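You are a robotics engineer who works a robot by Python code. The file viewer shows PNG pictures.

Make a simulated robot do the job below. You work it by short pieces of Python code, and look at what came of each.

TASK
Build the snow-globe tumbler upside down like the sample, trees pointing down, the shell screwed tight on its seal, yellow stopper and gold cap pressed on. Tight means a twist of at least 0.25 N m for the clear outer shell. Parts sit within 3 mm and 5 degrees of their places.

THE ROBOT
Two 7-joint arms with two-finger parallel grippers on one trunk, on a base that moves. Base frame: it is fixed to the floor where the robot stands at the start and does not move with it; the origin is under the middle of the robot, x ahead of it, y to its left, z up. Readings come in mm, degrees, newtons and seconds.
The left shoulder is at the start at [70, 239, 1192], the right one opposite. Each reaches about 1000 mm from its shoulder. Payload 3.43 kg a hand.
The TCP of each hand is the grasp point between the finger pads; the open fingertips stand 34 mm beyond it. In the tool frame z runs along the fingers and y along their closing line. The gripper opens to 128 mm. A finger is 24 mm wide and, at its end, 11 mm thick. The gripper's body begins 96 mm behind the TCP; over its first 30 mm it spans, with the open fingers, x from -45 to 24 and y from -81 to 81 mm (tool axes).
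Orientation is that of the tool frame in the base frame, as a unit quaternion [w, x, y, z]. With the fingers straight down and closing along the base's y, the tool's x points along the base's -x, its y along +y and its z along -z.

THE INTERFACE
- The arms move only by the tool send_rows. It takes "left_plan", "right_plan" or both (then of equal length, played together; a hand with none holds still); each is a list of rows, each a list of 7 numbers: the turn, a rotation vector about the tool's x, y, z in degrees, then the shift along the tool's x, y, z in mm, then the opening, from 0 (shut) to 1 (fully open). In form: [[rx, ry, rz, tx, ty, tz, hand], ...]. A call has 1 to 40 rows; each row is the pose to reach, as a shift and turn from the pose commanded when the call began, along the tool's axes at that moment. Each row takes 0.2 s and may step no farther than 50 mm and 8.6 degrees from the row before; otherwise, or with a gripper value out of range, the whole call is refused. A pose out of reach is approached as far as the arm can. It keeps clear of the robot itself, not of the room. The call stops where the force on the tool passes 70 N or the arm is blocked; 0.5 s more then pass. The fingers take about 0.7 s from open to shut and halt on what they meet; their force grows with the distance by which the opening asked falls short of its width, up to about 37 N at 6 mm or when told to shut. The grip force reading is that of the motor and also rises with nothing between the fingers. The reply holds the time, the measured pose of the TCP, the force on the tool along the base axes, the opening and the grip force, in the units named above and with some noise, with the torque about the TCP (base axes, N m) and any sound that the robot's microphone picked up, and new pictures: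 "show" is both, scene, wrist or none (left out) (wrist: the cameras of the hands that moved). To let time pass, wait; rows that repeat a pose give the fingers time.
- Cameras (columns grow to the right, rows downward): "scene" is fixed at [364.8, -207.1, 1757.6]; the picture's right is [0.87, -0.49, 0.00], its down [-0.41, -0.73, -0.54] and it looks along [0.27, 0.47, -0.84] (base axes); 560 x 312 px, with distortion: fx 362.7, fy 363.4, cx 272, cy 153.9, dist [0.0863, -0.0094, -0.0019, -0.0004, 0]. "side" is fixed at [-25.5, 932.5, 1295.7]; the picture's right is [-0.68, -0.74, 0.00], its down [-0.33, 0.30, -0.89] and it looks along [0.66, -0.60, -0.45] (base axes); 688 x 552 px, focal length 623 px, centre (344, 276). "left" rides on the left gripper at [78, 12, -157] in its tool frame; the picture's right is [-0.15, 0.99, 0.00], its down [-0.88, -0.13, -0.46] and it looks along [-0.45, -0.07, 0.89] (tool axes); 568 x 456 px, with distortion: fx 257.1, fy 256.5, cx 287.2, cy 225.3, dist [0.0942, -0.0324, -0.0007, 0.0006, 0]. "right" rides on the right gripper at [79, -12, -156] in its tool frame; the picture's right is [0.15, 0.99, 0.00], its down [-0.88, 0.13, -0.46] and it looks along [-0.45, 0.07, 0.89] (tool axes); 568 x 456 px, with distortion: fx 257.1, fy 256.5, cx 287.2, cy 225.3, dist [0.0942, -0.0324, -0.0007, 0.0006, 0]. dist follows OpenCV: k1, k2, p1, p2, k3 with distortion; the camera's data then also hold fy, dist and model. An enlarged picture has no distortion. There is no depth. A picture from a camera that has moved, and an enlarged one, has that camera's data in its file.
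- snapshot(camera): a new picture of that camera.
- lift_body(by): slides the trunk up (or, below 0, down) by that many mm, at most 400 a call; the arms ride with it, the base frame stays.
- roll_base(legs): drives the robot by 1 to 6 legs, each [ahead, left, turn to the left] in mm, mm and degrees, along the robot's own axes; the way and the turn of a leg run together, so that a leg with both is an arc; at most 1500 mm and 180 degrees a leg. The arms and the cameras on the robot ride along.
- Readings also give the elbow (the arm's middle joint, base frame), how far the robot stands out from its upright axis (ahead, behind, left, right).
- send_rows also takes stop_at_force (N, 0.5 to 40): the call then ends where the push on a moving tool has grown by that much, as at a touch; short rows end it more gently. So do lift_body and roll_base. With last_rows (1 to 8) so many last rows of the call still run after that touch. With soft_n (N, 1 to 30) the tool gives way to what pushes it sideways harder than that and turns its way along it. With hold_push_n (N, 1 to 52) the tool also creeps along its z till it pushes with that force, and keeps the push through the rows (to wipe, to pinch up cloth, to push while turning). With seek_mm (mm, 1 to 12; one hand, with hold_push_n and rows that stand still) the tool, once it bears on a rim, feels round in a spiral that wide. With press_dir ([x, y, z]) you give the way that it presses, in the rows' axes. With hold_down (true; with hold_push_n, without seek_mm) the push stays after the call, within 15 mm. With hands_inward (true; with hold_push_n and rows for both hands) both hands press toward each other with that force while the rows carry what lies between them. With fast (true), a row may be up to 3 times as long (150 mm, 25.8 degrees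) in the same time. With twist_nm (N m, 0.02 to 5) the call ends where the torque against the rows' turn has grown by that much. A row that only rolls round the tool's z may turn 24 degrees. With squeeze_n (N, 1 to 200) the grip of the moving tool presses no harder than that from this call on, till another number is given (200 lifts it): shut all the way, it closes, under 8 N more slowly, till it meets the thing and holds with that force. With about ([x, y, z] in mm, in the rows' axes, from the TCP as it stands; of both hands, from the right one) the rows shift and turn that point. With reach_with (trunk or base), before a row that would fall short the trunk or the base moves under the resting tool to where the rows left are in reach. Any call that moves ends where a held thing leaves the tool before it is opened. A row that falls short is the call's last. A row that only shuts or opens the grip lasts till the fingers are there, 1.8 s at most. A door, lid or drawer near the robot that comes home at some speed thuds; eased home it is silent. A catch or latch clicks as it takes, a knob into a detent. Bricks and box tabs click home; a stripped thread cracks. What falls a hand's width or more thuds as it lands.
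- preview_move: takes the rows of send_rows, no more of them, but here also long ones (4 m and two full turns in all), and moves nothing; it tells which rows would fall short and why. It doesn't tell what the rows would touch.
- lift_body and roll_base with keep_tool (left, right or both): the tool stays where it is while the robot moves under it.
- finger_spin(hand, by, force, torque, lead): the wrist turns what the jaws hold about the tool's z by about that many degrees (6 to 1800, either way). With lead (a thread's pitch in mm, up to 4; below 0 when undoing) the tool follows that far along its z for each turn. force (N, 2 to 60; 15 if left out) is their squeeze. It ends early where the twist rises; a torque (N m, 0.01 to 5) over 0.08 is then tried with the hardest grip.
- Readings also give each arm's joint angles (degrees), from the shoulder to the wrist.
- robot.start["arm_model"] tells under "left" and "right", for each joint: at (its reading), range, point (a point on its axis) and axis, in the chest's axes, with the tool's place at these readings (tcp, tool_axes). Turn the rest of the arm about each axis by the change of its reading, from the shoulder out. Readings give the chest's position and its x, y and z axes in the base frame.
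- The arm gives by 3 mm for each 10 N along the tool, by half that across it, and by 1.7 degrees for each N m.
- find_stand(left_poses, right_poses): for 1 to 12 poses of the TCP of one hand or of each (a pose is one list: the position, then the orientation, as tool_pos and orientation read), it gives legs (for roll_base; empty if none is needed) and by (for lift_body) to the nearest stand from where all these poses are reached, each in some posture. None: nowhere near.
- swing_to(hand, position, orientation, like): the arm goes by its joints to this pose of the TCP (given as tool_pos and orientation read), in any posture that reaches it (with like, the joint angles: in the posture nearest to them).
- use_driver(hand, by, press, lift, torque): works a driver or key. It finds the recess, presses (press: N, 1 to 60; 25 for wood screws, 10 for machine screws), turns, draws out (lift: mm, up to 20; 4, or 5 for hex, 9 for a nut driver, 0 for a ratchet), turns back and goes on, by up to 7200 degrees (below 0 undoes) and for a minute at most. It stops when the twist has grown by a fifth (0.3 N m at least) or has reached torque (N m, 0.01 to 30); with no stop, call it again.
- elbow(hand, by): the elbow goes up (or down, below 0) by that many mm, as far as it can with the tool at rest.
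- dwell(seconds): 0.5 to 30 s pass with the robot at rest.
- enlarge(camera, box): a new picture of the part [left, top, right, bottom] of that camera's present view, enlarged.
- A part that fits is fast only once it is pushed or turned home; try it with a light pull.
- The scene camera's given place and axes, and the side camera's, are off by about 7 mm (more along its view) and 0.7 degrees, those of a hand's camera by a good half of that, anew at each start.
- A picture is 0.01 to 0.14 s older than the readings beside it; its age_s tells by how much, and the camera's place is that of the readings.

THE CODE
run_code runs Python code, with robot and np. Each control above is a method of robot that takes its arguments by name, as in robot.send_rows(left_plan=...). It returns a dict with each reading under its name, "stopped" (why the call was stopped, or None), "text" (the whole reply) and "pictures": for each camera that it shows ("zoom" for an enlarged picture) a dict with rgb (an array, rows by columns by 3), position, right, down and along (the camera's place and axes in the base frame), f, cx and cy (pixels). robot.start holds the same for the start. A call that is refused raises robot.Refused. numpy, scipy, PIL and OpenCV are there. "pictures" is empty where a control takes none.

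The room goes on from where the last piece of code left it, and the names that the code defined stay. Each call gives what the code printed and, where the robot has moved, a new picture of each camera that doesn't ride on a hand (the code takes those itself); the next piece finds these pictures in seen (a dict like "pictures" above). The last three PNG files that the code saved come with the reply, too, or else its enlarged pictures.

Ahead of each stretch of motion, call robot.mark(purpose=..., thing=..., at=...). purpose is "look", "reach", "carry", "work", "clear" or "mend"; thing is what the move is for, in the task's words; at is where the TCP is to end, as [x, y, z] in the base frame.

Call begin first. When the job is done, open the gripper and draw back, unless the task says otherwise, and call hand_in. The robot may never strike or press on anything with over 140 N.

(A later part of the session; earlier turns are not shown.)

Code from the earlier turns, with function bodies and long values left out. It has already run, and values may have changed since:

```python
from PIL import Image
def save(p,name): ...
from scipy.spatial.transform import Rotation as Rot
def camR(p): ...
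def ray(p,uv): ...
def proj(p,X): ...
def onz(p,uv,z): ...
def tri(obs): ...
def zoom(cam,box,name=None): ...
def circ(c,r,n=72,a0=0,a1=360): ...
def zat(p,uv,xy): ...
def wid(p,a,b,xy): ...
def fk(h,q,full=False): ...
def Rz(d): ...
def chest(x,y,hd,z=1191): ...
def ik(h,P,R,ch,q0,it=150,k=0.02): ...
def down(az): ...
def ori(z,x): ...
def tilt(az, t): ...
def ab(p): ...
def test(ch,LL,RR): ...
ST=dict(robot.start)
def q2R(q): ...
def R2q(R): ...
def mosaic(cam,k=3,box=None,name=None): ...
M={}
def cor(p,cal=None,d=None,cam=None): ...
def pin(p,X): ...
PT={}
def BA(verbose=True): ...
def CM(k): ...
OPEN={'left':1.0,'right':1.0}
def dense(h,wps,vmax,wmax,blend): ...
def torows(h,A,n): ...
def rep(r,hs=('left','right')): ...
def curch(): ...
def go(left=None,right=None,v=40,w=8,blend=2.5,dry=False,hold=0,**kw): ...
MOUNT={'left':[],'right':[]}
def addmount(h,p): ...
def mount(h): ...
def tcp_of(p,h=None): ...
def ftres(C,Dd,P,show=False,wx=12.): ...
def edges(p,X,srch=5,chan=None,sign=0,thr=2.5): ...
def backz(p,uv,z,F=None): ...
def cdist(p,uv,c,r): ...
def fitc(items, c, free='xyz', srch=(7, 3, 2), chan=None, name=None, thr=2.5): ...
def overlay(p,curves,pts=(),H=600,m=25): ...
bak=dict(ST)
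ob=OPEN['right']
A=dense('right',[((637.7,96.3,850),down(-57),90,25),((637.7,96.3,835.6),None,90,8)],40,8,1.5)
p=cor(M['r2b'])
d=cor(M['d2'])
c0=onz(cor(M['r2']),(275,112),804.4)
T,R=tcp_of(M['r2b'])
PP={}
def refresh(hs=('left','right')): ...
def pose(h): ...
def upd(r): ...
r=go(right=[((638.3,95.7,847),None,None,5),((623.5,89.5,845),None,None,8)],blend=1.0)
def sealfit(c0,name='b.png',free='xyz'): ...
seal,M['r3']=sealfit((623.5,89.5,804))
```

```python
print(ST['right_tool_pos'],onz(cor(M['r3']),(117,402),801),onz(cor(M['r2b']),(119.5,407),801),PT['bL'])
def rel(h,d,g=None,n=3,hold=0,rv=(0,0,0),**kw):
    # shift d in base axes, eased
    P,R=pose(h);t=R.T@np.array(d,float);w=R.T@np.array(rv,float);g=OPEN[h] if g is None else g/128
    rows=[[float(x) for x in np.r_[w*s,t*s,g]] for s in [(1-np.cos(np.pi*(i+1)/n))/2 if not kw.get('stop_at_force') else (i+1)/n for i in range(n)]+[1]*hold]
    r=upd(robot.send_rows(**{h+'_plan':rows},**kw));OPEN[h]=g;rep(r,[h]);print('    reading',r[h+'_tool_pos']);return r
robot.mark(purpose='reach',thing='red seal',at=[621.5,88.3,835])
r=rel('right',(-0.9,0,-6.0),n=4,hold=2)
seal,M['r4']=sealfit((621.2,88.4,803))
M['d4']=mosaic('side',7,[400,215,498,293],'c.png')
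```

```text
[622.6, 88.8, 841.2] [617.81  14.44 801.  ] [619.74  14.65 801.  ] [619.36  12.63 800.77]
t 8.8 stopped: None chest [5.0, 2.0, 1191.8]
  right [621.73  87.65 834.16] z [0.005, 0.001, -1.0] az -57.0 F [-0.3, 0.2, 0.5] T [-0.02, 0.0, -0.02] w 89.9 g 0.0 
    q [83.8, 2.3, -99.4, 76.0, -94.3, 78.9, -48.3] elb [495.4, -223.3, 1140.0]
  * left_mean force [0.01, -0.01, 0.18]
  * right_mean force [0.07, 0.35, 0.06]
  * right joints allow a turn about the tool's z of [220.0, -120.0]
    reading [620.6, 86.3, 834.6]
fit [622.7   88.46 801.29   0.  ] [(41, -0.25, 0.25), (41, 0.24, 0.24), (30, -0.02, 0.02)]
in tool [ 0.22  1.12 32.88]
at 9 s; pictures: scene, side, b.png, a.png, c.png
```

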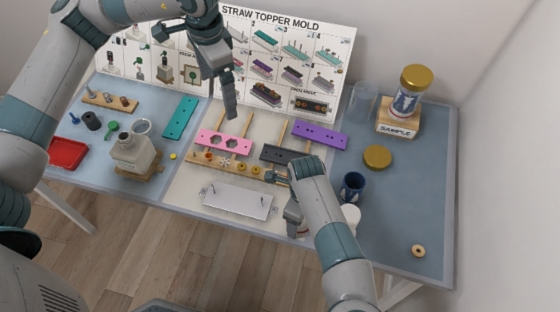

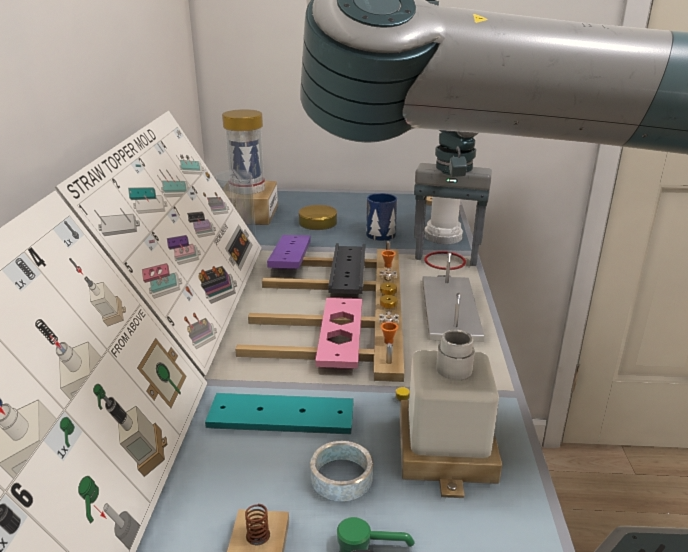

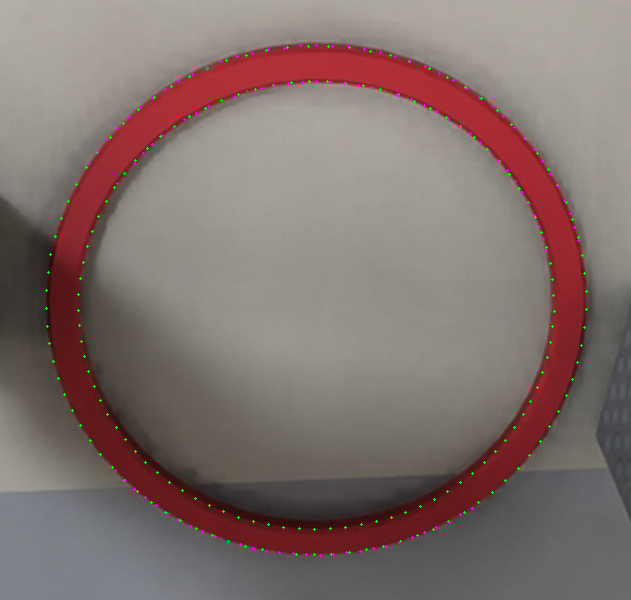

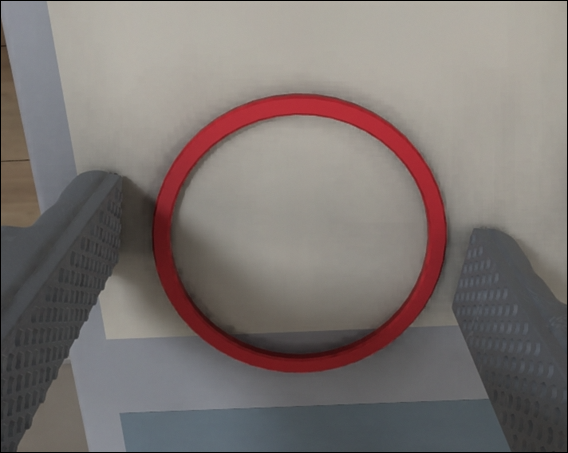

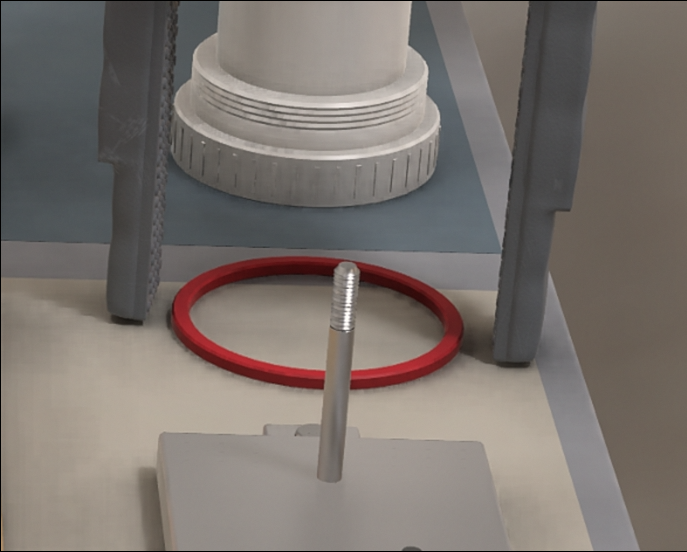

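```python
r=upd(robot.send_rows(right_plan=[[0,0,0,0,0.8,0.7,89.9/128],[0,0,0,0,0.8,0.7,0],[0,0,0,0,0.8,0.7,0]],squeeze_n=10));OPEN['right']=0;rep(r,['right'])
seal,M['r5']=sealfit((622.2,88.4,803))
M['d5']=mosaic('side',7,[400,215,498,293],'c.png')
```

```text
t 10.7 stopped: None chest [5.0, 1.9, 1191.8]
  right [622.54  88.35 834.29] z [0.002, 0.001, -1.0] az -56.9 F [0.5, -0.7, -0.5] T [-0.01, 0.07, 0.0] w 75.4 g 9.8 
    q [83.6, 2.2, -99.4, 75.7, -94.2, 78.8, -48.6] elb [497.1, -223.6, 1138.6]
  * left_mean force [-0.18, 0.36, 0.13]
  * right_mean force [-0.9, 0.12, 0.41]
  * right joints allow a turn about the tool's z of [220.0, -120.0]
fit [622.17  88.41 802.85   0.  ] [(41, -0.24, 0.24), (41, 0.25, 0.25), (30, -0.02, 0.23)]
in tool [ 0.24 -0.36 31.44]
at 11 s; pictures: scene, side, b.png, a.png, c.png
```

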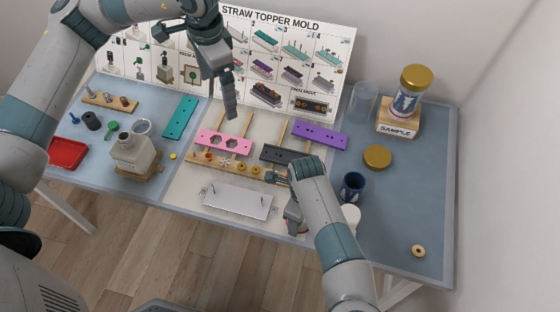

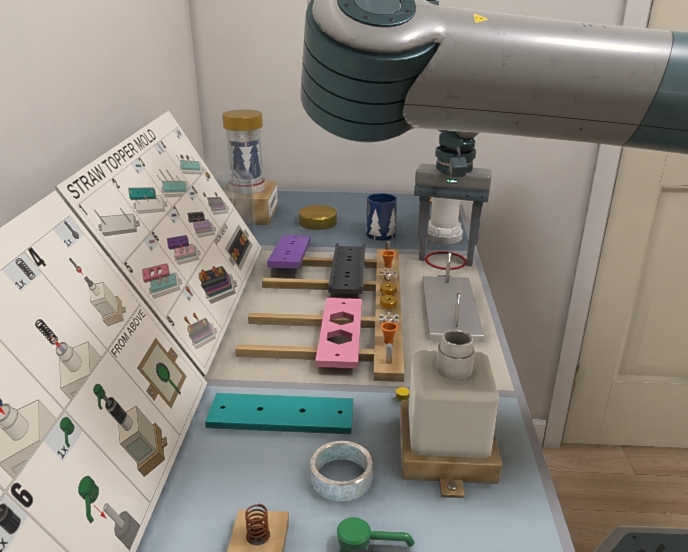

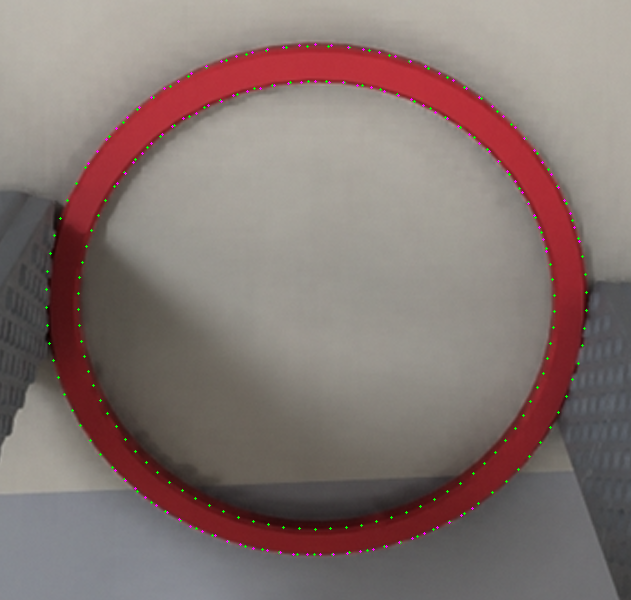

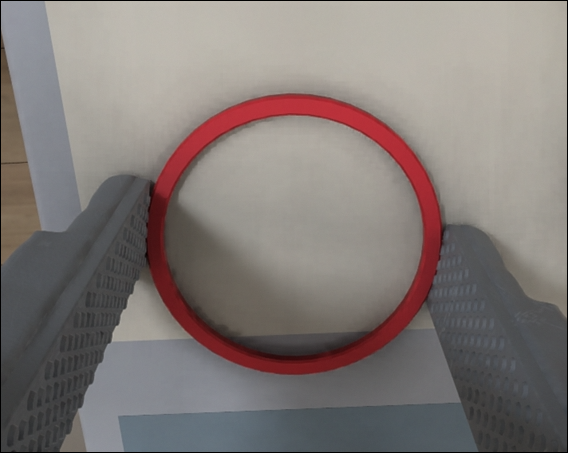

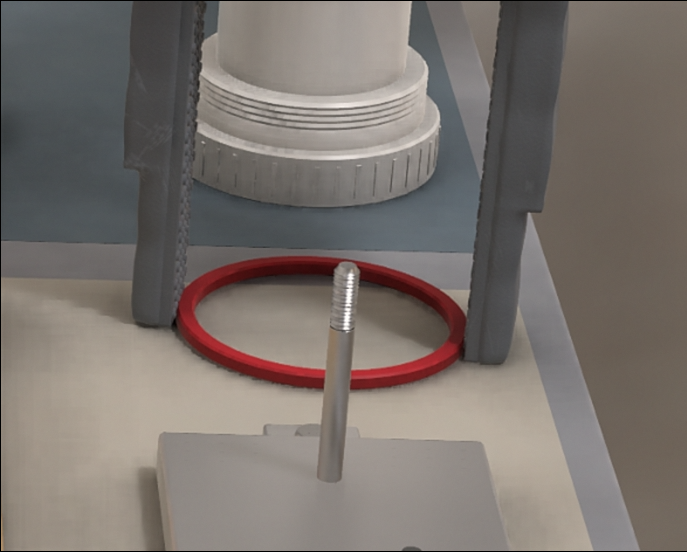

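```python
robot.mark(purpose='carry',thing='red seal',at=[699.5,0,850])
r=go(right=[((624,86.5,965),down(-57),None),((655,51,1002),None,None),((699.6,-0.1,1002),None,None),((699.6,-0.1,984),None,None,15)],v=32,blend=2.0,hold=1)
M['r6']=mosaic('right',3,[190,40,379,267],'a.png')
M['d6']=mosaic('side',6,[390,150,504,242],'c.png')
```

```text
t 13.4 stopped: None chest [5.2, 1.8, 1188.6]
  right [699.63  -0.84 984.26] z [0.002, 0.0, -1.0] az -56.9 F [0.1, -0.9, -0.1] T [0.0, -0.05, 0.01] w 75.4 g 10.6 
    q [95.0, 9.5, -93.4, 69.8, -84.7, 88.9, -63.0] elb [495.8, -278.9, 1227.8]
  * right joints allow a turn about the tool's z of [240.0, -100.0]
at 13 s; pictures: scene, side, a.png, c.png
```

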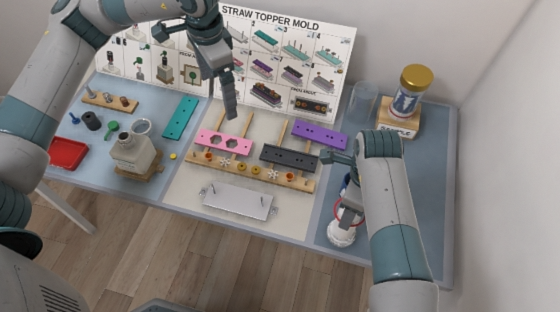

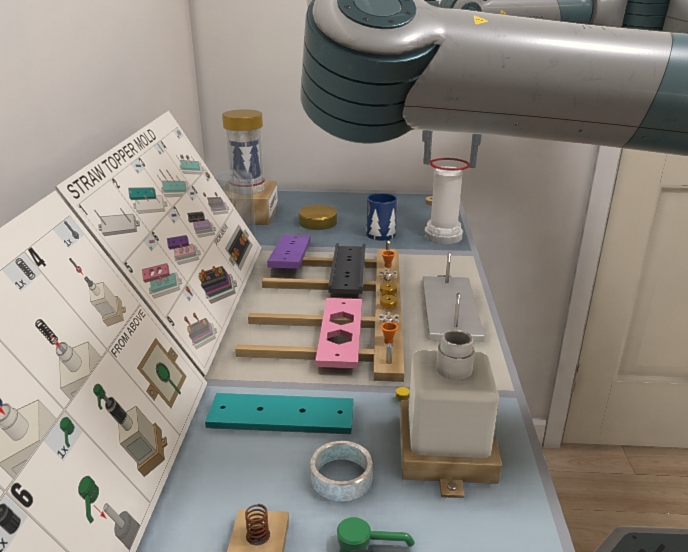

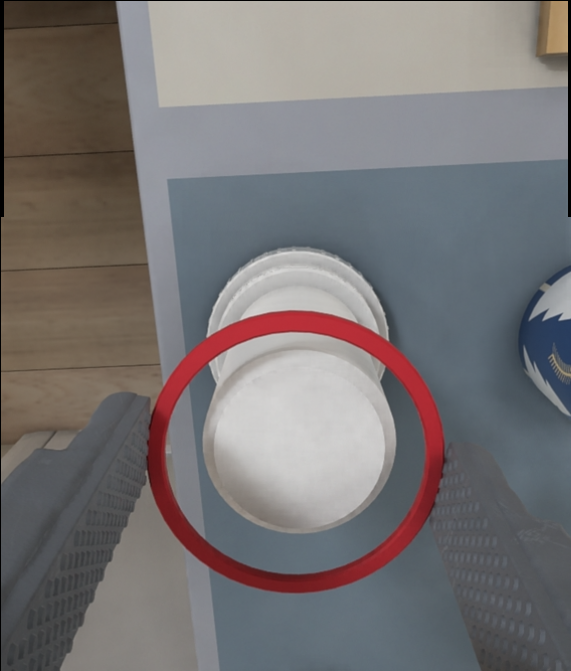

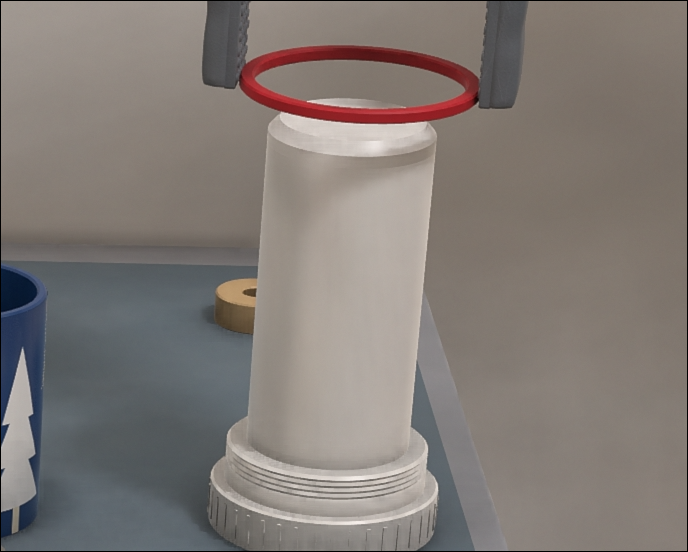

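```python
p=cor(M['r6']);T,R=tcp_of(M['r6'])
x=fitc([(p,0,38,60,185),(p,0,33.5,60,185),(p,0,38,260,350)],T+R@[0,0,31.4],'xyz',chan=(1,-1,0));print('ring in tool',R.T@(x[:3]-T))
c=fitc([(p,-5,27,200,400),(p,0,23,200,400)],(700.5,0,939),'xyz',srch=(4,3,2),name='a.png');print('tube-ring',c[:3]-x[:3])
c2=fitc([(p,0,38,60,185)],(700,0,800),'xy',srch=(4,3,2),name='b.png');print('base-ring',c2[:3]-x[:3])
d=cor(M['d6'])
xs=fitc([(d,0,38,230,390),(d,-3,38,50,210)],x[:3],'xz',chan=(1,-1,0),name='c.png')
```

```text
fit [699.7   -0.83 952.86   0.  ] [(20, -0.5, 0.75), (37, -0.75, 1.0), (30, 0.75, 0.75)]
ring in tool [ 0.   0.  31.4]
fit [701.36  -1.41 939.06   0.  ] [(66, 0.24, 0.24), (62, -0.26, 0.26)]
tube-ring [  1.66  -0.58 -13.8 ]
fit [703.1   -2.07 800.     0.  ] [(35, -0.28, 0.45)]
base-ring [   3.4    -1.24 -152.86]
fit [699.04  -0.83 953.85   0.  ] [(53, -0.25, 0.25), (50, -0.25, 0.26)]
at 13 s; pictures: a.png, b.png, c.png
```

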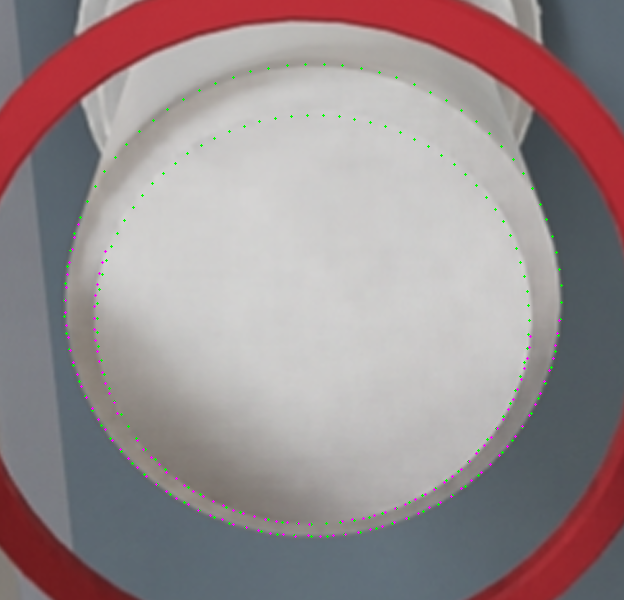

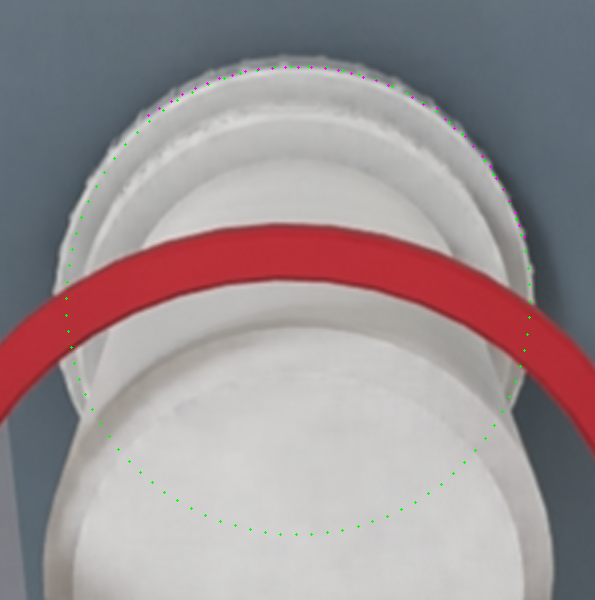

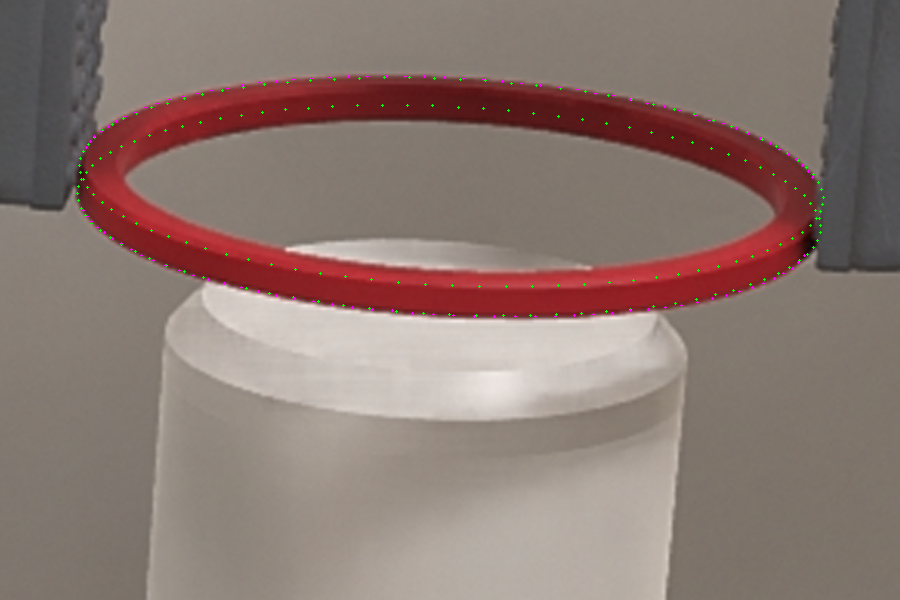

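```python
def gn(res,x0,fs=0.7,it=15):
    x=np.array(x0,float)
    for k in range(it):
        r=res(x);J=np.array([(res(x+0.02*e)-res(x-0.02*e))/0.04 for e in np.eye(len(x))]).T
        s=max(fs,np.median(np.abs(r))*1.5);w=1/(1+(r/s)**2)
        dx=-np.linalg.solve(J.T@(J*w[:,None])+1e-3*np.eye(len(x)),J.T@(w*r));x+=dx
        if np.abs(dx).max()<0.005: break
    return x
def fitc(items,c,free='xyz',srch=(7,3,2),chan=None,name=None,thr=2.5,show=()):
    x=np.r_[np.array(c,float)[:3],0.];idx=['xyzr'.index(f) for f in free]
    for sr in srch:
        E=[edges(p,circ(x[:3]+[0,0,dz],r+x[3],max(6,int(abs(a1-a0)/3)),a0,a1),sr,chan,thr=thr) for p,dz,r,a0,a1 in items]
        def res(y,sep=False):
            z=x.copy();z[idx]=y;L=[cdist(p,e,z[:3]+[0,0,dz],r+z[3]) for (p,dz,r,_,_),e in zip(items,E) if len(e)]
            return L if sep else np.concatenate(L)
        x[idx]=gn(res,x[idx])
    print('fit',x,[(len(a),round(float(np.median(a)),2),round(float(np.median(np.abs(a))),2)) for a in res(x[idx],True)])
    if name:
        ims=[];seenp=[]
        for it in items:
            if any(it[0] is q for q in seenp): continue
            p=it[0];seenp.append(p);ims.append(overlay(p,[circ(x[:3]+[0,0,j[1]],j[2]+x[3],90) for j in items if j[0] is p]+[circ(x[:3]+[0,0,a],b,90) for a,b in show],[e for j,e in zip(items,E) if j[0] is p]))
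        Image.fromarray(np.hstack(ims)).save(name)
    return x
def ringit(p,n): return [(p,-3,38,n-60,n+60),(p,0,33.5,n-60,n+60),(p,0,38,n+110,n+250),(p,-3,33.5,n+110,n+250)]
x=fitc(ringit(p,123),T+R@[0,0,31.4],'xyz',chan=(1,-1,0));print('ring in tool',R.T@(x[:3]-T))
c=fitc([(p,-5,27,200,400),(p,0,23,200,400)],(700.5,0,939),'xyz',srch=(4,3,2));print('tube-ring',c[:3]-x[:3])
dd=c[:3]-x[:3]
assert np.abs(dd[:2]).max()<4
r=rel('right',(dd[0],dd[1],-114),n=8,hold=1)
M['r7']=mosaic('right',3.5,[204,125,366,255],'a.png')
M['d7']=mosaic('side',8,[402,190,488,259],'c.png')
```

```text
fit [699.39  -0.92 952.8    0.  ] [(40, 0.5, 0.5), (40, -0.49, 0.49), (46, 0.24, 0.24), (46, -0.26, 0.26)]
ring in tool [ 0.1  -0.31 31.45]
fit [701.36  -1.39 939.09   0.  ] [(66, 0.26, 0.26), (62, -0.24, 0.26)]
tube-ring [  1.97  -0.48 -13.71]
t 15.4 stopped: None chest [5.2, 1.8, 1188.6]
  right [701.22  -1.96 871.35] z [0.002, 0.002, -1.0] az -57.0 F [0.9, -0.4, 0.3] T [-0.02, -0.03, 0.0] w 75.4 g 10.1 
    q [86.5, 9.0, -97.1, 68.1, -90.6, 81.2, -63.7] elb [498.2, -274.6, 1159.5]
  * right joints allow a turn about the tool's z of [230.0, -100.0]
    reading [700.0, -1.8, 870.3]
at 15 s; pictures: scene, side, a.png, c.png
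```

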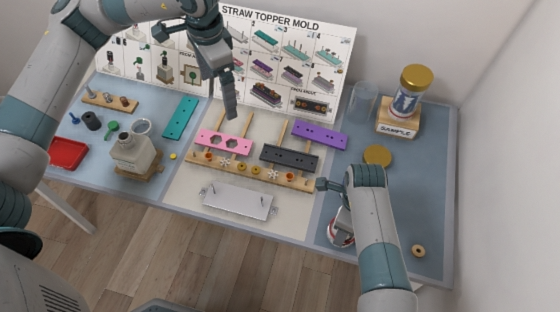

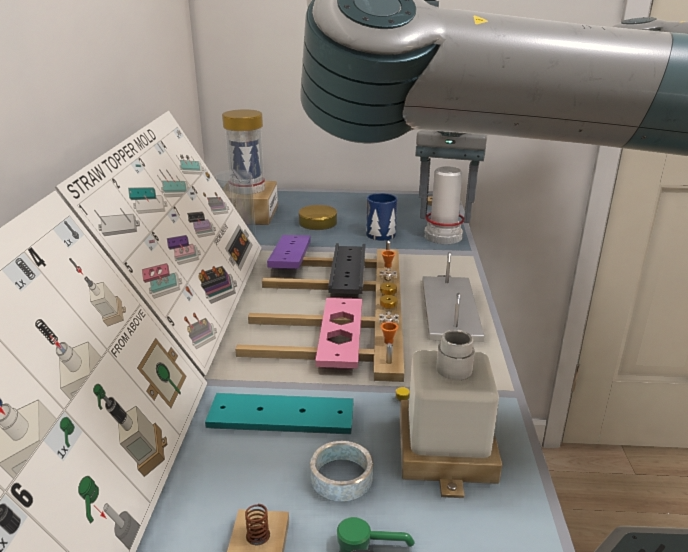

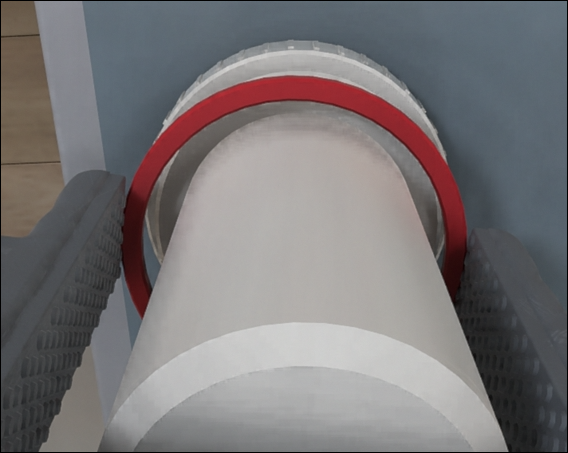

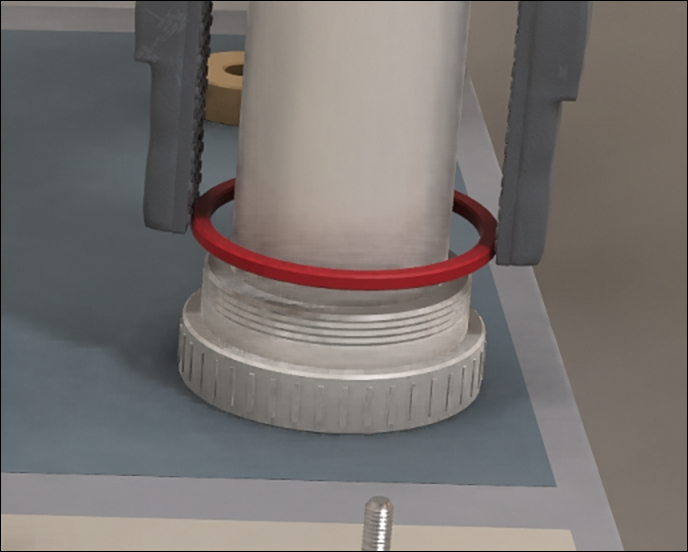

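```python
p=cor(M['r7']);T,R=tcp_of(M['r7']);d=cor(M['d7'])
x=fitc(ringit(p,123)[:2]+[(p,-1,38,20,45),(p,-1,38,200,235)],T+R@[0,0,31.4],'xy',chan=(1,-1,0));print('ring in tool',R.T@(x[:3]-T))
xs=fitc([(d,0,38,225,270),(d,0,38,-5,40),(d,-3,38,60,200),(d,0,33.5,60,200)],(700,0,839),'xz',chan=(1,-1,0))
cs=fitc([(d,0,38,60,200),(d,14,38,15,45),(d,14,38,215,245),(d,28,33,25,45),(d,28,33,215,235)],(700,0,801),'xz',srch=(5,3,2),name='b.png')
print('side',xs-cs)
c=fitc([(p,133,27,70,175),(p,138,23,70,175)],(701,-1,x[2]-(xs[2]-cs[2])),'xy',srch=(12,5,2))
c=fitc([(p,0,38,80,165)],(701,-1,x[2]-(xs[2]-cs[2])),'xy',srch=(3,2,2),name='a.png',show=[(14,38),(28,27),(28,33),(133,27)])
print(c-x)
```

```text
fit [701.02  -1.89 839.95   0.  ] [(40, 0.84, 0.94), (40, -0.56, 0.56), (6, 0.1, 0.5), (11, 0.27, 0.71)]
ring in tool [ 0.15 -0.23 31.4 ]
fit [702.47   0.   837.18   0.  ] [(8, 0.07, 0.39), (2, 0.7, 0.75), (1, -1.41, 1.41), (31, -0.01, 0.48)]
fit [699.95   0.   801.18   0.  ] [(46, -0.01, 0.24), (10, 0.37, 0.49), (10, 0.52, 0.52), (3, 1.49, 1.49), (1, -1.23, 1.23)]
side [ 2.52  0.   35.99  0.  ]
fit [699.83   0.34 803.96   0.  ] [(30, -0.0, 0.53)]
fit [701.01  -1.01 803.96   0.  ] [(14, 0.03, 0.56)]
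[ -0.01   0.88 -35.99   0.  ]
at 15 s; pictures: b.png, a.png
```

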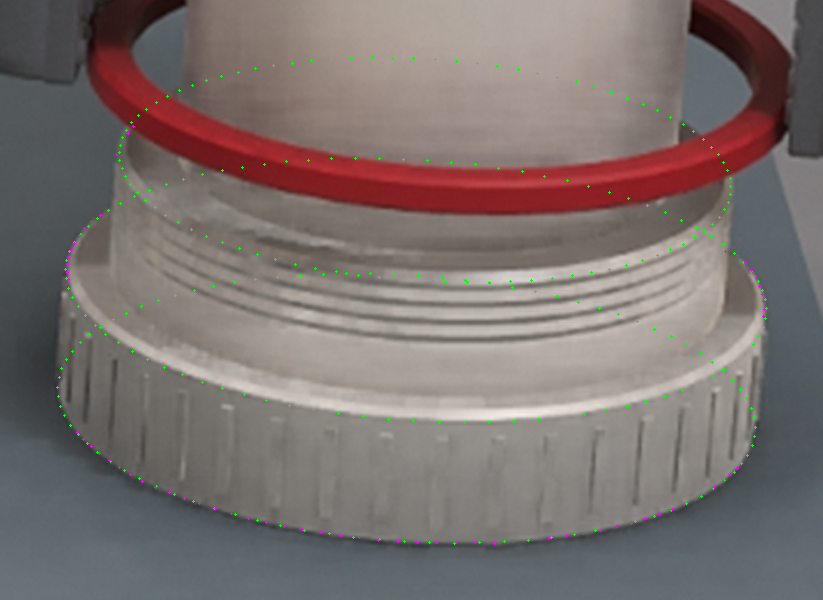

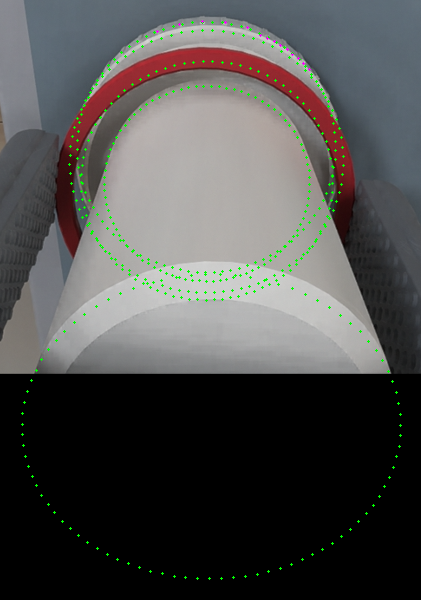

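```python
xs=fitc([(d,0,38,225,270),(d,0,38,-5,40),(d,-3,38,60,200),(d,0,33.5,60,200)],(700,0,839.5),'xz',chan=(1,-1,0),srch=(8,6,3,2),name='a.png')
print('side',xs-cs)
m=mosaic('right',4,[215,125,357,239]);p2=cor(m)
x=fitc([(p2,-3,38,70,175),(p2,0,33.4,45,200),(p2,-1,38,20,45),(p2,-1,38,200,235)],T+R@[0,0,31.4],'xy',chan=(1,-1,0));print('ring in tool',R.T@(x[:3]-T))
z0=x[2]-(xs[2]-cs[2])
c=fitc([(p,133,27,70,175),(p,138,23,70,175)],(701,-1,z0),'xyz',srch=(12,5,2));print(c-x)
c=fitc([(p2,0,38,80,165),(p2,14,38,50,75),(p2,14,38,170,190)],(701,-1,z0),'xy',srch=(5,3,2),chan=(1,0,0),name='b.png',show=[(14,38),(28,27),(28,33)])
print(c-x)
```

```text
fit [702.54   0.   840.07   0.  ] [(3, 0.73, 0.73), (4, -0.04, 0.94), (7, 0.03, 1.05), (30, 0.01, 0.51)]
side [ 2.59  0.   38.88  0.  ]
fit [700.91  -1.84 839.95   0.  ] [(34, 1.38, 1.38), (51, -0.62, 0.62), (6, 0.1, 0.23), (10, 0.31, 0.67)]
ring in tool [ 0.25 -0.3  31.4 ]
fit [700.95  -0.7  800.6    0.  ] [(34, -0.0, 0.03)]
[  0.04   1.14 -39.35   0.  ]
fit [700.63  -0.07 801.07   0.  ] [(27, -0.18, 0.28), (6, 0.81, 0.81), (4, 0.76, 1.01)]
[ -0.28   1.77 -38.88   0.  ]
at 15 s; pictures: a.png, b.png
```

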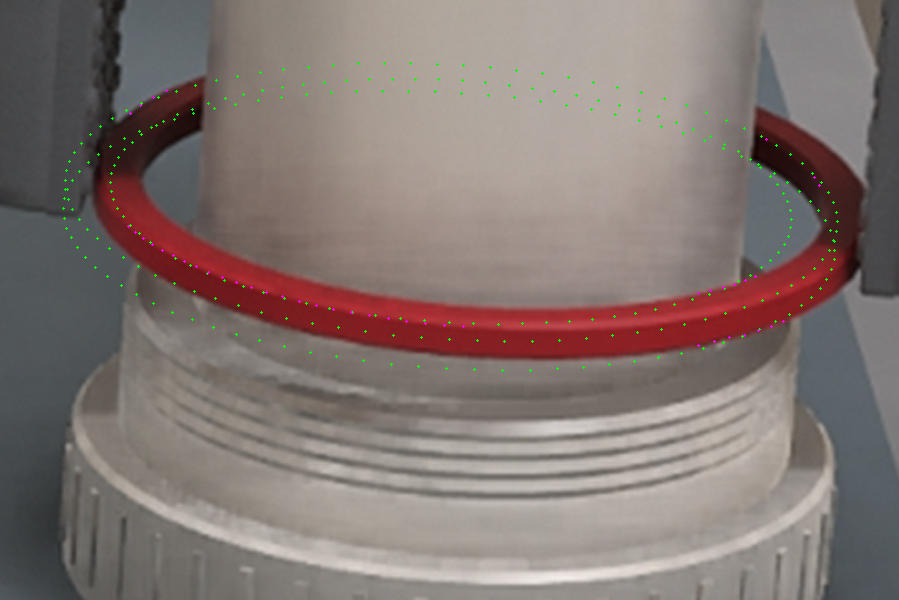

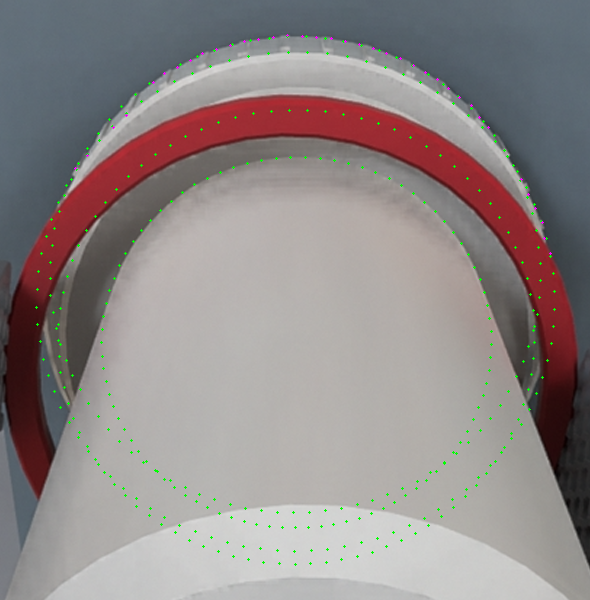

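```python
xs=fitc([(d,0,38,225,270),(d,0,38,-5,40),(d,-3,38,60,200),(d,0,33.5,60,200)],(698.2,0,842.3),'xz',chan=(1,-1,0),srch=(6,3,2))
def rows(h,L,g=None,**kw):
    P,R=pose(h);pl=[]
    for d_ in L:
        if len(d_)>3: OPEN[h]=d_[3]/128
        pl.append([0.,0.,0.]+[float(a) for a in R.T@np.array(d_[:3],float)]+[float(OPEN[h])])
    r=upd(robot.send_rows(**{h+'_plan':pl},**kw));rep(r,[h]);print('    reading',r[h+'_tool_pos']);return r
r=rows('right',[(0,0.9,-1.5),(0,1.4,-3),(0,1.4,-4.5),(0,1.4,-6),(0,1.4,-7.5),(0,1.4,-9),(0,1.4,-10.5)]+[(0,1.4,-z) for z in (12.5,15,17.5,20,21.5,22.5)],stop_at_force=3)
M['r8']=mosaic('right',3.5,[204,125,366,255],'a.png')
M['d8']=mosaic('side',8,[402,190,488,259],'c.png')
```

```text
fit [698.53   0.   842.63   0.  ] [(12, 1.17, 1.17), (14, -0.29, 0.69), (46, -0.26, 0.26), (46, 0.51, 0.53)]
t 18.4 stopped: None chest [4.8, 1.8, 1188.6]
  right [699.78   0.88 849.52] z [0.001, 0.001, -1.0] az -56.9 F [-1.4, -0.5, 4.3] T [-0.06, 0.19, -0.02] w 75.4 g 10.8 
    q [84.9, 8.3, -97.8, 66.8, -91.6, 79.9, -64.0] elb [494.6, -268.0, 1147.1]
  * right joints allow a turn about the tool's z of [230.0, -100.0]
    reading [699.8, 0.1, 850.7]
at 18 s; pictures: scene, side, a.png, c.png
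```

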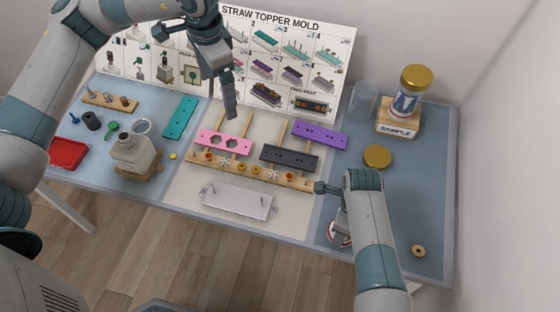

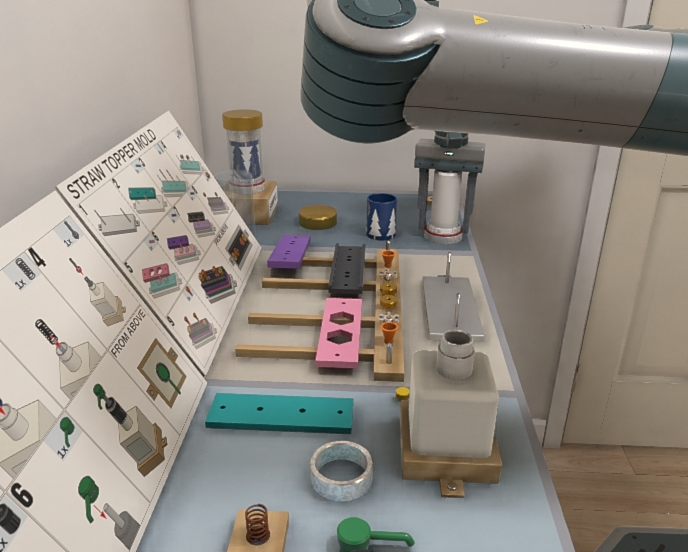

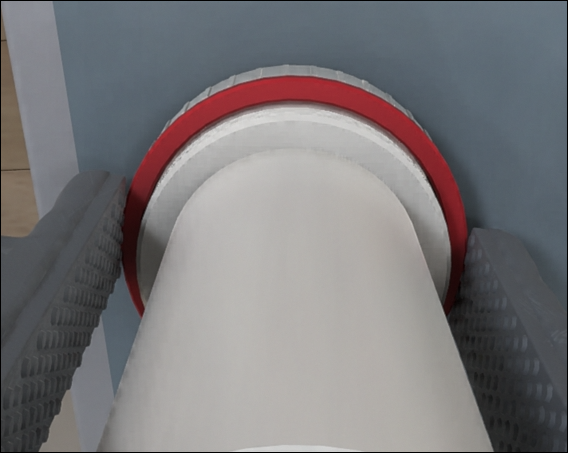

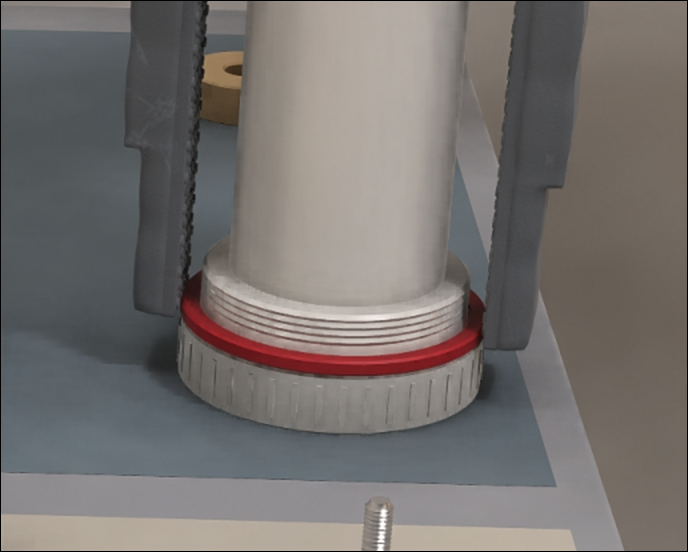

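```python
def Rx(d): return Rot.from_euler('x',d,degrees=True).as_matrix()
H=np.array([580,10,1130.])
RL_h=Rx(-90)@down(0);RR_h=Rx(90)@down(-90)
print(RL_h,RR_h)
rw=[((699.8,0,1000),down(-57),100),((640,-90,1080),Rx(30)@down(-75),100),(H+[0,-150,0],RR_h,100)]
go(right=rw,dry=True)
lw=[((792,86,1010),down(0),90),((792,86,880),down(0),90),((792,86,1010),down(0),90),(H+[0,80,0],RL_h,90)]
go(left=lw,dry=True)
```

```text
[[-1.  0.  0.]
 [ 0.  0. -1.]
 [ 0. -1. -0.]] [[-0.  1.  0.]
 [ 0.  0.  1.]
 [ 1.  0. -0.]]
r 2 [700.   0. 915.] [ 0.  0. -1.] e 0.0 [ 90.   8. -97.  67. -87.  83. -64.] elb [ 499. -269. 1187.] wr [ 700.    0. 1151.]
r 5 [ 689.  -17. 1013.] [-0.01  0.1  -1.  ] e 0.0 [ 99.  14. -96.  73. -77.  85. -61.] elb [ 489. -311. 1249.] wr [ 692.  -40. 1248.]
r 8 [ 650.  -75. 1066.] [-0.01  0.43 -0.9 ] e 0.0 [ 98.  32. -89.  89. -69.  75. -52.] elb [ 446. -440. 1243.] wr [ 653. -175. 1280.]
r 11 [ 623. -104. 1094.] [-0.03  0.73 -0.68] e 0.0 [ 90.  44. -79.  96. -57.  65. -54.] elb [ 398. -516. 1194.] wr [ 630. -277. 1255.]
r 14 [ 600. -123. 1113.] [-0.03  0.94 -0.35] e 0.0 [ 76.  52. -69. 100. -41.  56. -64.] elb [ 353. -557. 1133.] wr [ 608. -344. 1195.]
r 17 [ 582. -139. 1129.] [-0.    1.   -0.03] e 0.0 [ 62.  55. -59. 103. -25.  49. -75.] elb [ 315. -574. 1079.] wr [ 582. -375. 1135.]
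r 18 [ 580. -140. 1130.] [ 0.  1. -0.] e 0.0 [ 61.  55. -58. 103. -24.  49. -76.] elb [ 312. -574. 1074.] wr [ 580. -376. 1130.]
19 every row is in reach
l 2 [ 584.  299. 1116.] [-0. -0. -1.] e 0.0 [ 113.   49.  -98.  101.  -73.   97. -128.] elb [ 354.  542. 1304.] wr [ 585.  300. 1352.]
l 5 [ 663.  219. 1076.] [-0. -0. -1.] e 0.0 [ 109.   34. -102.   86.  -74.   90. -130.] elb [ 423.  457. 1303.] wr [ 663.  219. 1312.]
l 8 [ 741.  138. 1036.] [-0. -0. -1.] e 0.0 [ 103.   19. -102.   64.  -76.   89. -136.] elb [ 477.  349. 1272.] wr [ 741.  138. 1272.]
l 11 [792.  86. 967.] [-0. -0. -1.] e 0.0 [  94.    6. -100.   42.  -80.   87. -145.] elb [ 499.  254. 1215.] wr [ 792.   86. 1203.]
l 14 [792.  86. 916.] [ 0.  0. -1.] e 0.0 [  89.    6.  -98.   41.  -85.   85. -145.] elb [ 499.  253. 1180.] wr [ 792.   86. 1152.]
l 17 [ 780.   86. 1013.] [ 0.   -0.09 -1.  ] e 0.0 [  96.   11.  -94.   49.  -79.   89. -142.] elb [ 495.  289. 1233.] wr [ 780.  107. 1248.]
l 20 [ 725.   87. 1048.] [ 0.   -0.47 -0.88] e 0.0 [  92.   27.  -83.   72.  -71.   78. -136.] elb [ 465.  409. 1207.] wr [ 726.  199. 1256.]
l 23 [ 669.   88. 1080.] [ 0.   -0.79 -0.61] e 0.0 [  80.   39.  -67.   87.  -63.   68. -136.] elb [ 419.  485. 1137.] wr [ 669.  275. 1224.]
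l 26 [ 613.   89. 1111.] [ 0.   -0.97 -0.24] e 0.0 [  59.   42.  -45.   99.  -56.   59. -140.] elb [ 367.  512. 1038.] wr [ 613.  318. 1168.]
l 29 [ 580.   90. 1130.] [ 0. -1. -0.] e 0.0 [  44.   36.  -26.  105.  -57.   60. -138.] elb [337. 479. 951.] wr [ 580.  326. 1130.]
30 left hand would fall short: row 20, 21, 22, 23, 24, 25, 26, 27, 28, 29, 30 (row 20: the arm would meet the other arm; short by 11.0 mm and 4.0 degrees; another posture of the arm reaches the last pose; with reach_with the robot looks for a place from which the rows are in reach)
at 18 s; pictures: scene, side
```

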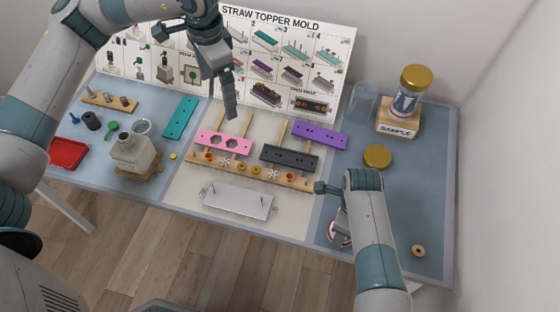

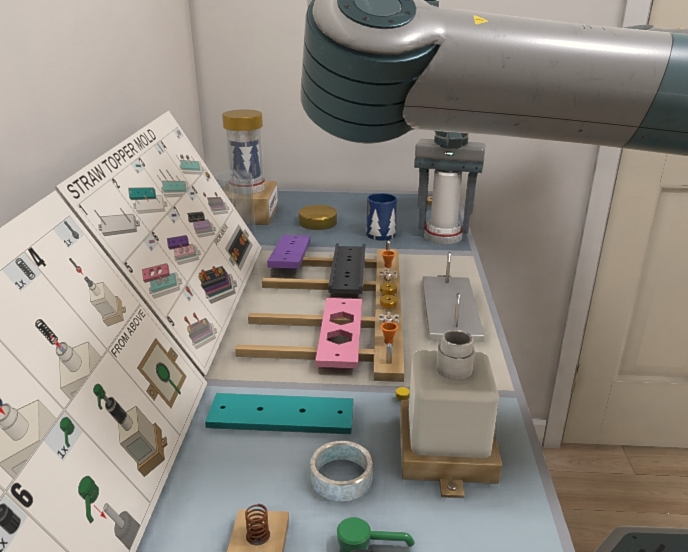

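```python
print('wall',[ab(onz(CM('r1'),uv,0)) for uv in [(60,556),(300,549),(440,546)]])
H=np.array([540,20,1190.])
RL_h=Rx(-70)@down(0);RR_h=Rx(110)@down(-90);ax=RL_h[:,2]
rw=[((699.8,0,1010),down(-57),100),((620,-90,1090),Rx(45)@down(-75),100),(H+ax*110,RR_h,100)]
go(right=rw,dry=True)
q=ST['left_joint angles']
for P,R in torows('left',dense('left',[((792,86,1010),down(0),90),((792,86,880),down(0),90),((792,86,1010),down(0),90),(H,RL_h,90)],40,8,2.5),30)[1]:
    q,e,pts=ik('left',P,R,curch(),q,it=25)
print(q,pts[3],pts[5])
lw=[((600,290,1110),down(0),None,12),((792,86,1000),down(0),90),((792,86,935),down(0),90,20)]
go(right=rw,left=lw,dry=True)
```

```text
wall [array([-693.09, -792.45,    0.  ]), array([-246.95, -802.95,    0.  ]), array([  10.21, -811.2 ,    0.  ])]
r 2 [700.   0. 919.] [ 0.  0. -1.] e 0.0 [ 91.   8. -97.  68. -87.  84. -64.] elb [ 499. -269. 1190.] wr [ 700.    0. 1155.]
r 5 [ 690.  -11. 1017.] [-0.01  0.1  -1.  ] e 0.0 [ 99.  13. -96.  72. -77.  85. -63.] elb [ 490. -305. 1252.] wr [ 693.  -34. 1252.]
r 8 [ 651.  -55. 1059.] [-0.03  0.46 -0.89] e 0.0 [ 96.  31. -88.  88. -68.  73. -56.] elb [ 453. -429. 1233.] wr [ 658. -163. 1268.]
r 11 [ 614.  -88. 1094.] [-0.01  0.76 -0.64] e 0.0 [ 88.  45. -78.  99. -58.  61. -56.] elb [ 397. -517. 1184.] wr [ 618. -269. 1246.]
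r 14 [ 585.  -87. 1117.] [-0.04  0.96 -0.29] e 0.0 [ 74.  50. -67. 104. -42.  50. -65.] elb [ 360. -547. 1118.] wr [ 594. -313. 1185.]
r 17 [ 557.  -85. 1139.] [-0.02  0.99  0.11] e 0.0 [ 55.  50. -53. 109. -25.  42. -78.] elb [ 326. -548. 1037.] wr [ 563. -319. 1113.]
r 20 [ 540.  -83. 1152.] [0.   0.94 0.34] e 0.0 [ 44.  46. -44. 112. -17.  39. -85.] elb [ 305. -530.  979.] wr [ 540. -305. 1072.]
21 every row is in reach
[  77.36   43.45  -58.79  114.11  -61.99   48.99 -116.63] [ 395.89  514.78 1132.67] [ 540.05  241.75 1270.78]
l 2 [ 552.  333. 1132.] [-0. -0. -1.] e 0.0 [ 116.   54.  -98.  105.  -72.   99. -129.] elb [ 319.  570. 1306.] wr [ 553.  333. 1368.]
l 5 [ 577.  311. 1121.] [-0. -0. -1.] e 0.0 [ 118.   50. -104.  102.  -71.   94. -130.] elb [ 339.  548. 1321.] wr [ 578.  311. 1357.]
l 8 [ 609.  280. 1104.] [-0. -0. -1.] e 0.0 [ 115.   44. -104.   97.  -72.   92. -130.] elb [ 371.  518. 1319.] wr [ 609.  280. 1340.]
l 11 [ 681.  204. 1064.] [ 0.  0. -1.] e 0.0 [ 108.   31. -103.   82.  -75.   89. -131.] elb [ 436.  437. 1299.] wr [ 681.  204. 1300.]
l 14 [ 756.  124. 1021.] [ 0.  0. -1.] e 0.0 [ 101.   16. -101.   59.  -77.   88. -138.] elb [ 485.  326. 1260.] wr [ 756.  124. 1257.]
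l 17 [792.  86. 969.] [ 0.  0. -1.] e 0.0 [  94.    6.  -99.   42.  -81.   87. -145.] elb [ 499.  254. 1215.] wr [ 792.   86. 1205.]
l 20 [792.  86. 935.] [ 0.  0. -1.] e 0.0 [  91.    6.  -98.   42.  -84.   86. -145.] elb [ 499.  254. 1192.] wr [ 792.   86. 1171.]
r 2 [700.   0. 919.] [ 0.  0. -1.] e 0.0 [ 91.   8. -97.  68. -87.  84. -64.] elb [ 499. -269. 1190.] wr [ 700.    0. 1155.]
r 5 [ 690.  -11. 1017.] [-0.01  0.1  -1.  ] e 0.0 [ 99.  13. -96.  72. -77.  85. -63.] elb [ 490. -305. 1252.] wr [ 693.  -34. 1252.]
r 8 [ 651.  -55. 1059.] [-0.03  0.46 -0.89] e 0.0 [ 96.  31. -88.  88. -68.  73. -56.] elb [ 453. -429. 1233.] wr [ 658. -163. 1268.]
r 11 [ 614.  -88. 1094.] [-0.01  0.76 -0.64] e 0.0 [ 88.  45. -78.  99. -58.  61. -56.] elb [ 397. -517. 1184.] wr [ 618. -269. 1246.]
r 14 [ 585.  -87. 1117.] [-0.04  0.96 -0.29] e 0.0 [ 74.  50. -67. 104. -42.  50. -65.] elb [ 360. -547. 1118.] wr [ 594. -313. 1185.]
r 17 [ 557.  -85. 1139.] [-0.02  0.99  0.11] e 0.0 [ 55.  50. -53. 109. -25.  42. -78.] elb [ 326. -548. 1037.] wr [ 563. -319. 1113.]
r 20 [ 540.  -83. 1152.] [0.   0.94 0.34] e 0.0 [ 44.  46. -44. 112. -17.  39. -85.] elb [ 305. -530.  979.] wr [ 540. -305. 1072.]
21 every row is in reach
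at 18 s; pictures: scene, side
```

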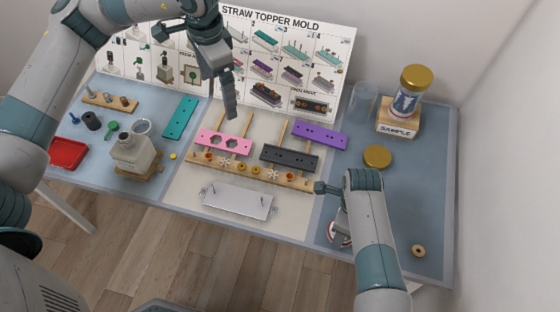

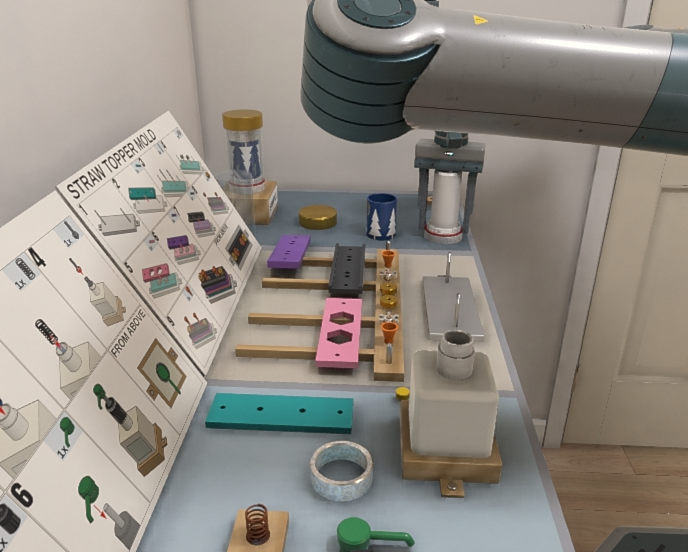

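```python
robot.mark(purpose='clear',thing='red seal',at=[float(a) for a in H+ax*160])
r=rows('right',[(0,0,0.5,98)])
robot.mark(purpose='reach',thing='tree sleeve',at=[792,86,880])
rw=[((699.8,0,1020),down(-57),None),((620,-100,1090),Rx(45)@down(-75),None),(H+ax*160,RR_h,86)]
lw=[((600,290,1110),down(0),None,10),((792,86,1000),down(0),86),((792,86,935),down(0),86,20)]
r=go(right=rw,left=lw,hold=1)
M['l1']=mosaic('left',2.5,[100,0,480,310],'a.png')
M['d9']=mosaic('side',8,[402,190,488,259],'c.png')
```

```text
t 18.9 stopped: None chest [5.3, 1.8, 1188.5]
  right [701.02   1.33 848.67] z [0.001, -0.001, -1.0] az -56.9 F [0.4, 0.0, -0.1] T [-0.01, -0.01, -0.04] w 97.7 g 0.0 
    q [84.8, 8.1, -97.8, 66.6, -91.6, 80.0, -64.0] elb [494.4, -266.7, 1147.5]
  * right joints allow a turn about the tool's z of [230.0, -100.0]
    reading [700.6, 0.4, 848.6]
t 24.9 stopped: None chest [4.5, -1.3, 1191.1]
  left [789.64  84.4  936.9 ] z [0.001, 0.005, -1.0] az 0.0 F [-0.1, -0.1, 0.3] T [-0.01, -0.02, 0.0] w 86.1 g 0.1 
    q [89.1, 7.9, -90.5, 45.6, -90.6, 88.7, -142.2] elb [498.6, 268.4, 1183.1]
  right [ 538.35 -128.94 1135.37] z [-0.0, 0.94, 0.341] az -90.0 F [-0.3, -0.5, 1.0] T [0.0, 0.0, 0.0] w 86.1 g 0.0 
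    q [38.1, 49.3, -38.3, 110.6, -15.7, 45.3, -86.2] elb [270.1, -552.6, 973.1]
  * left joints allow a turn about the tool's z of [20.0, -310.0]
  * right joints allow a turn about the tool's z of [320.0, -130.0]
at 25 s; pictures: scene, side, a.png, c.png
```

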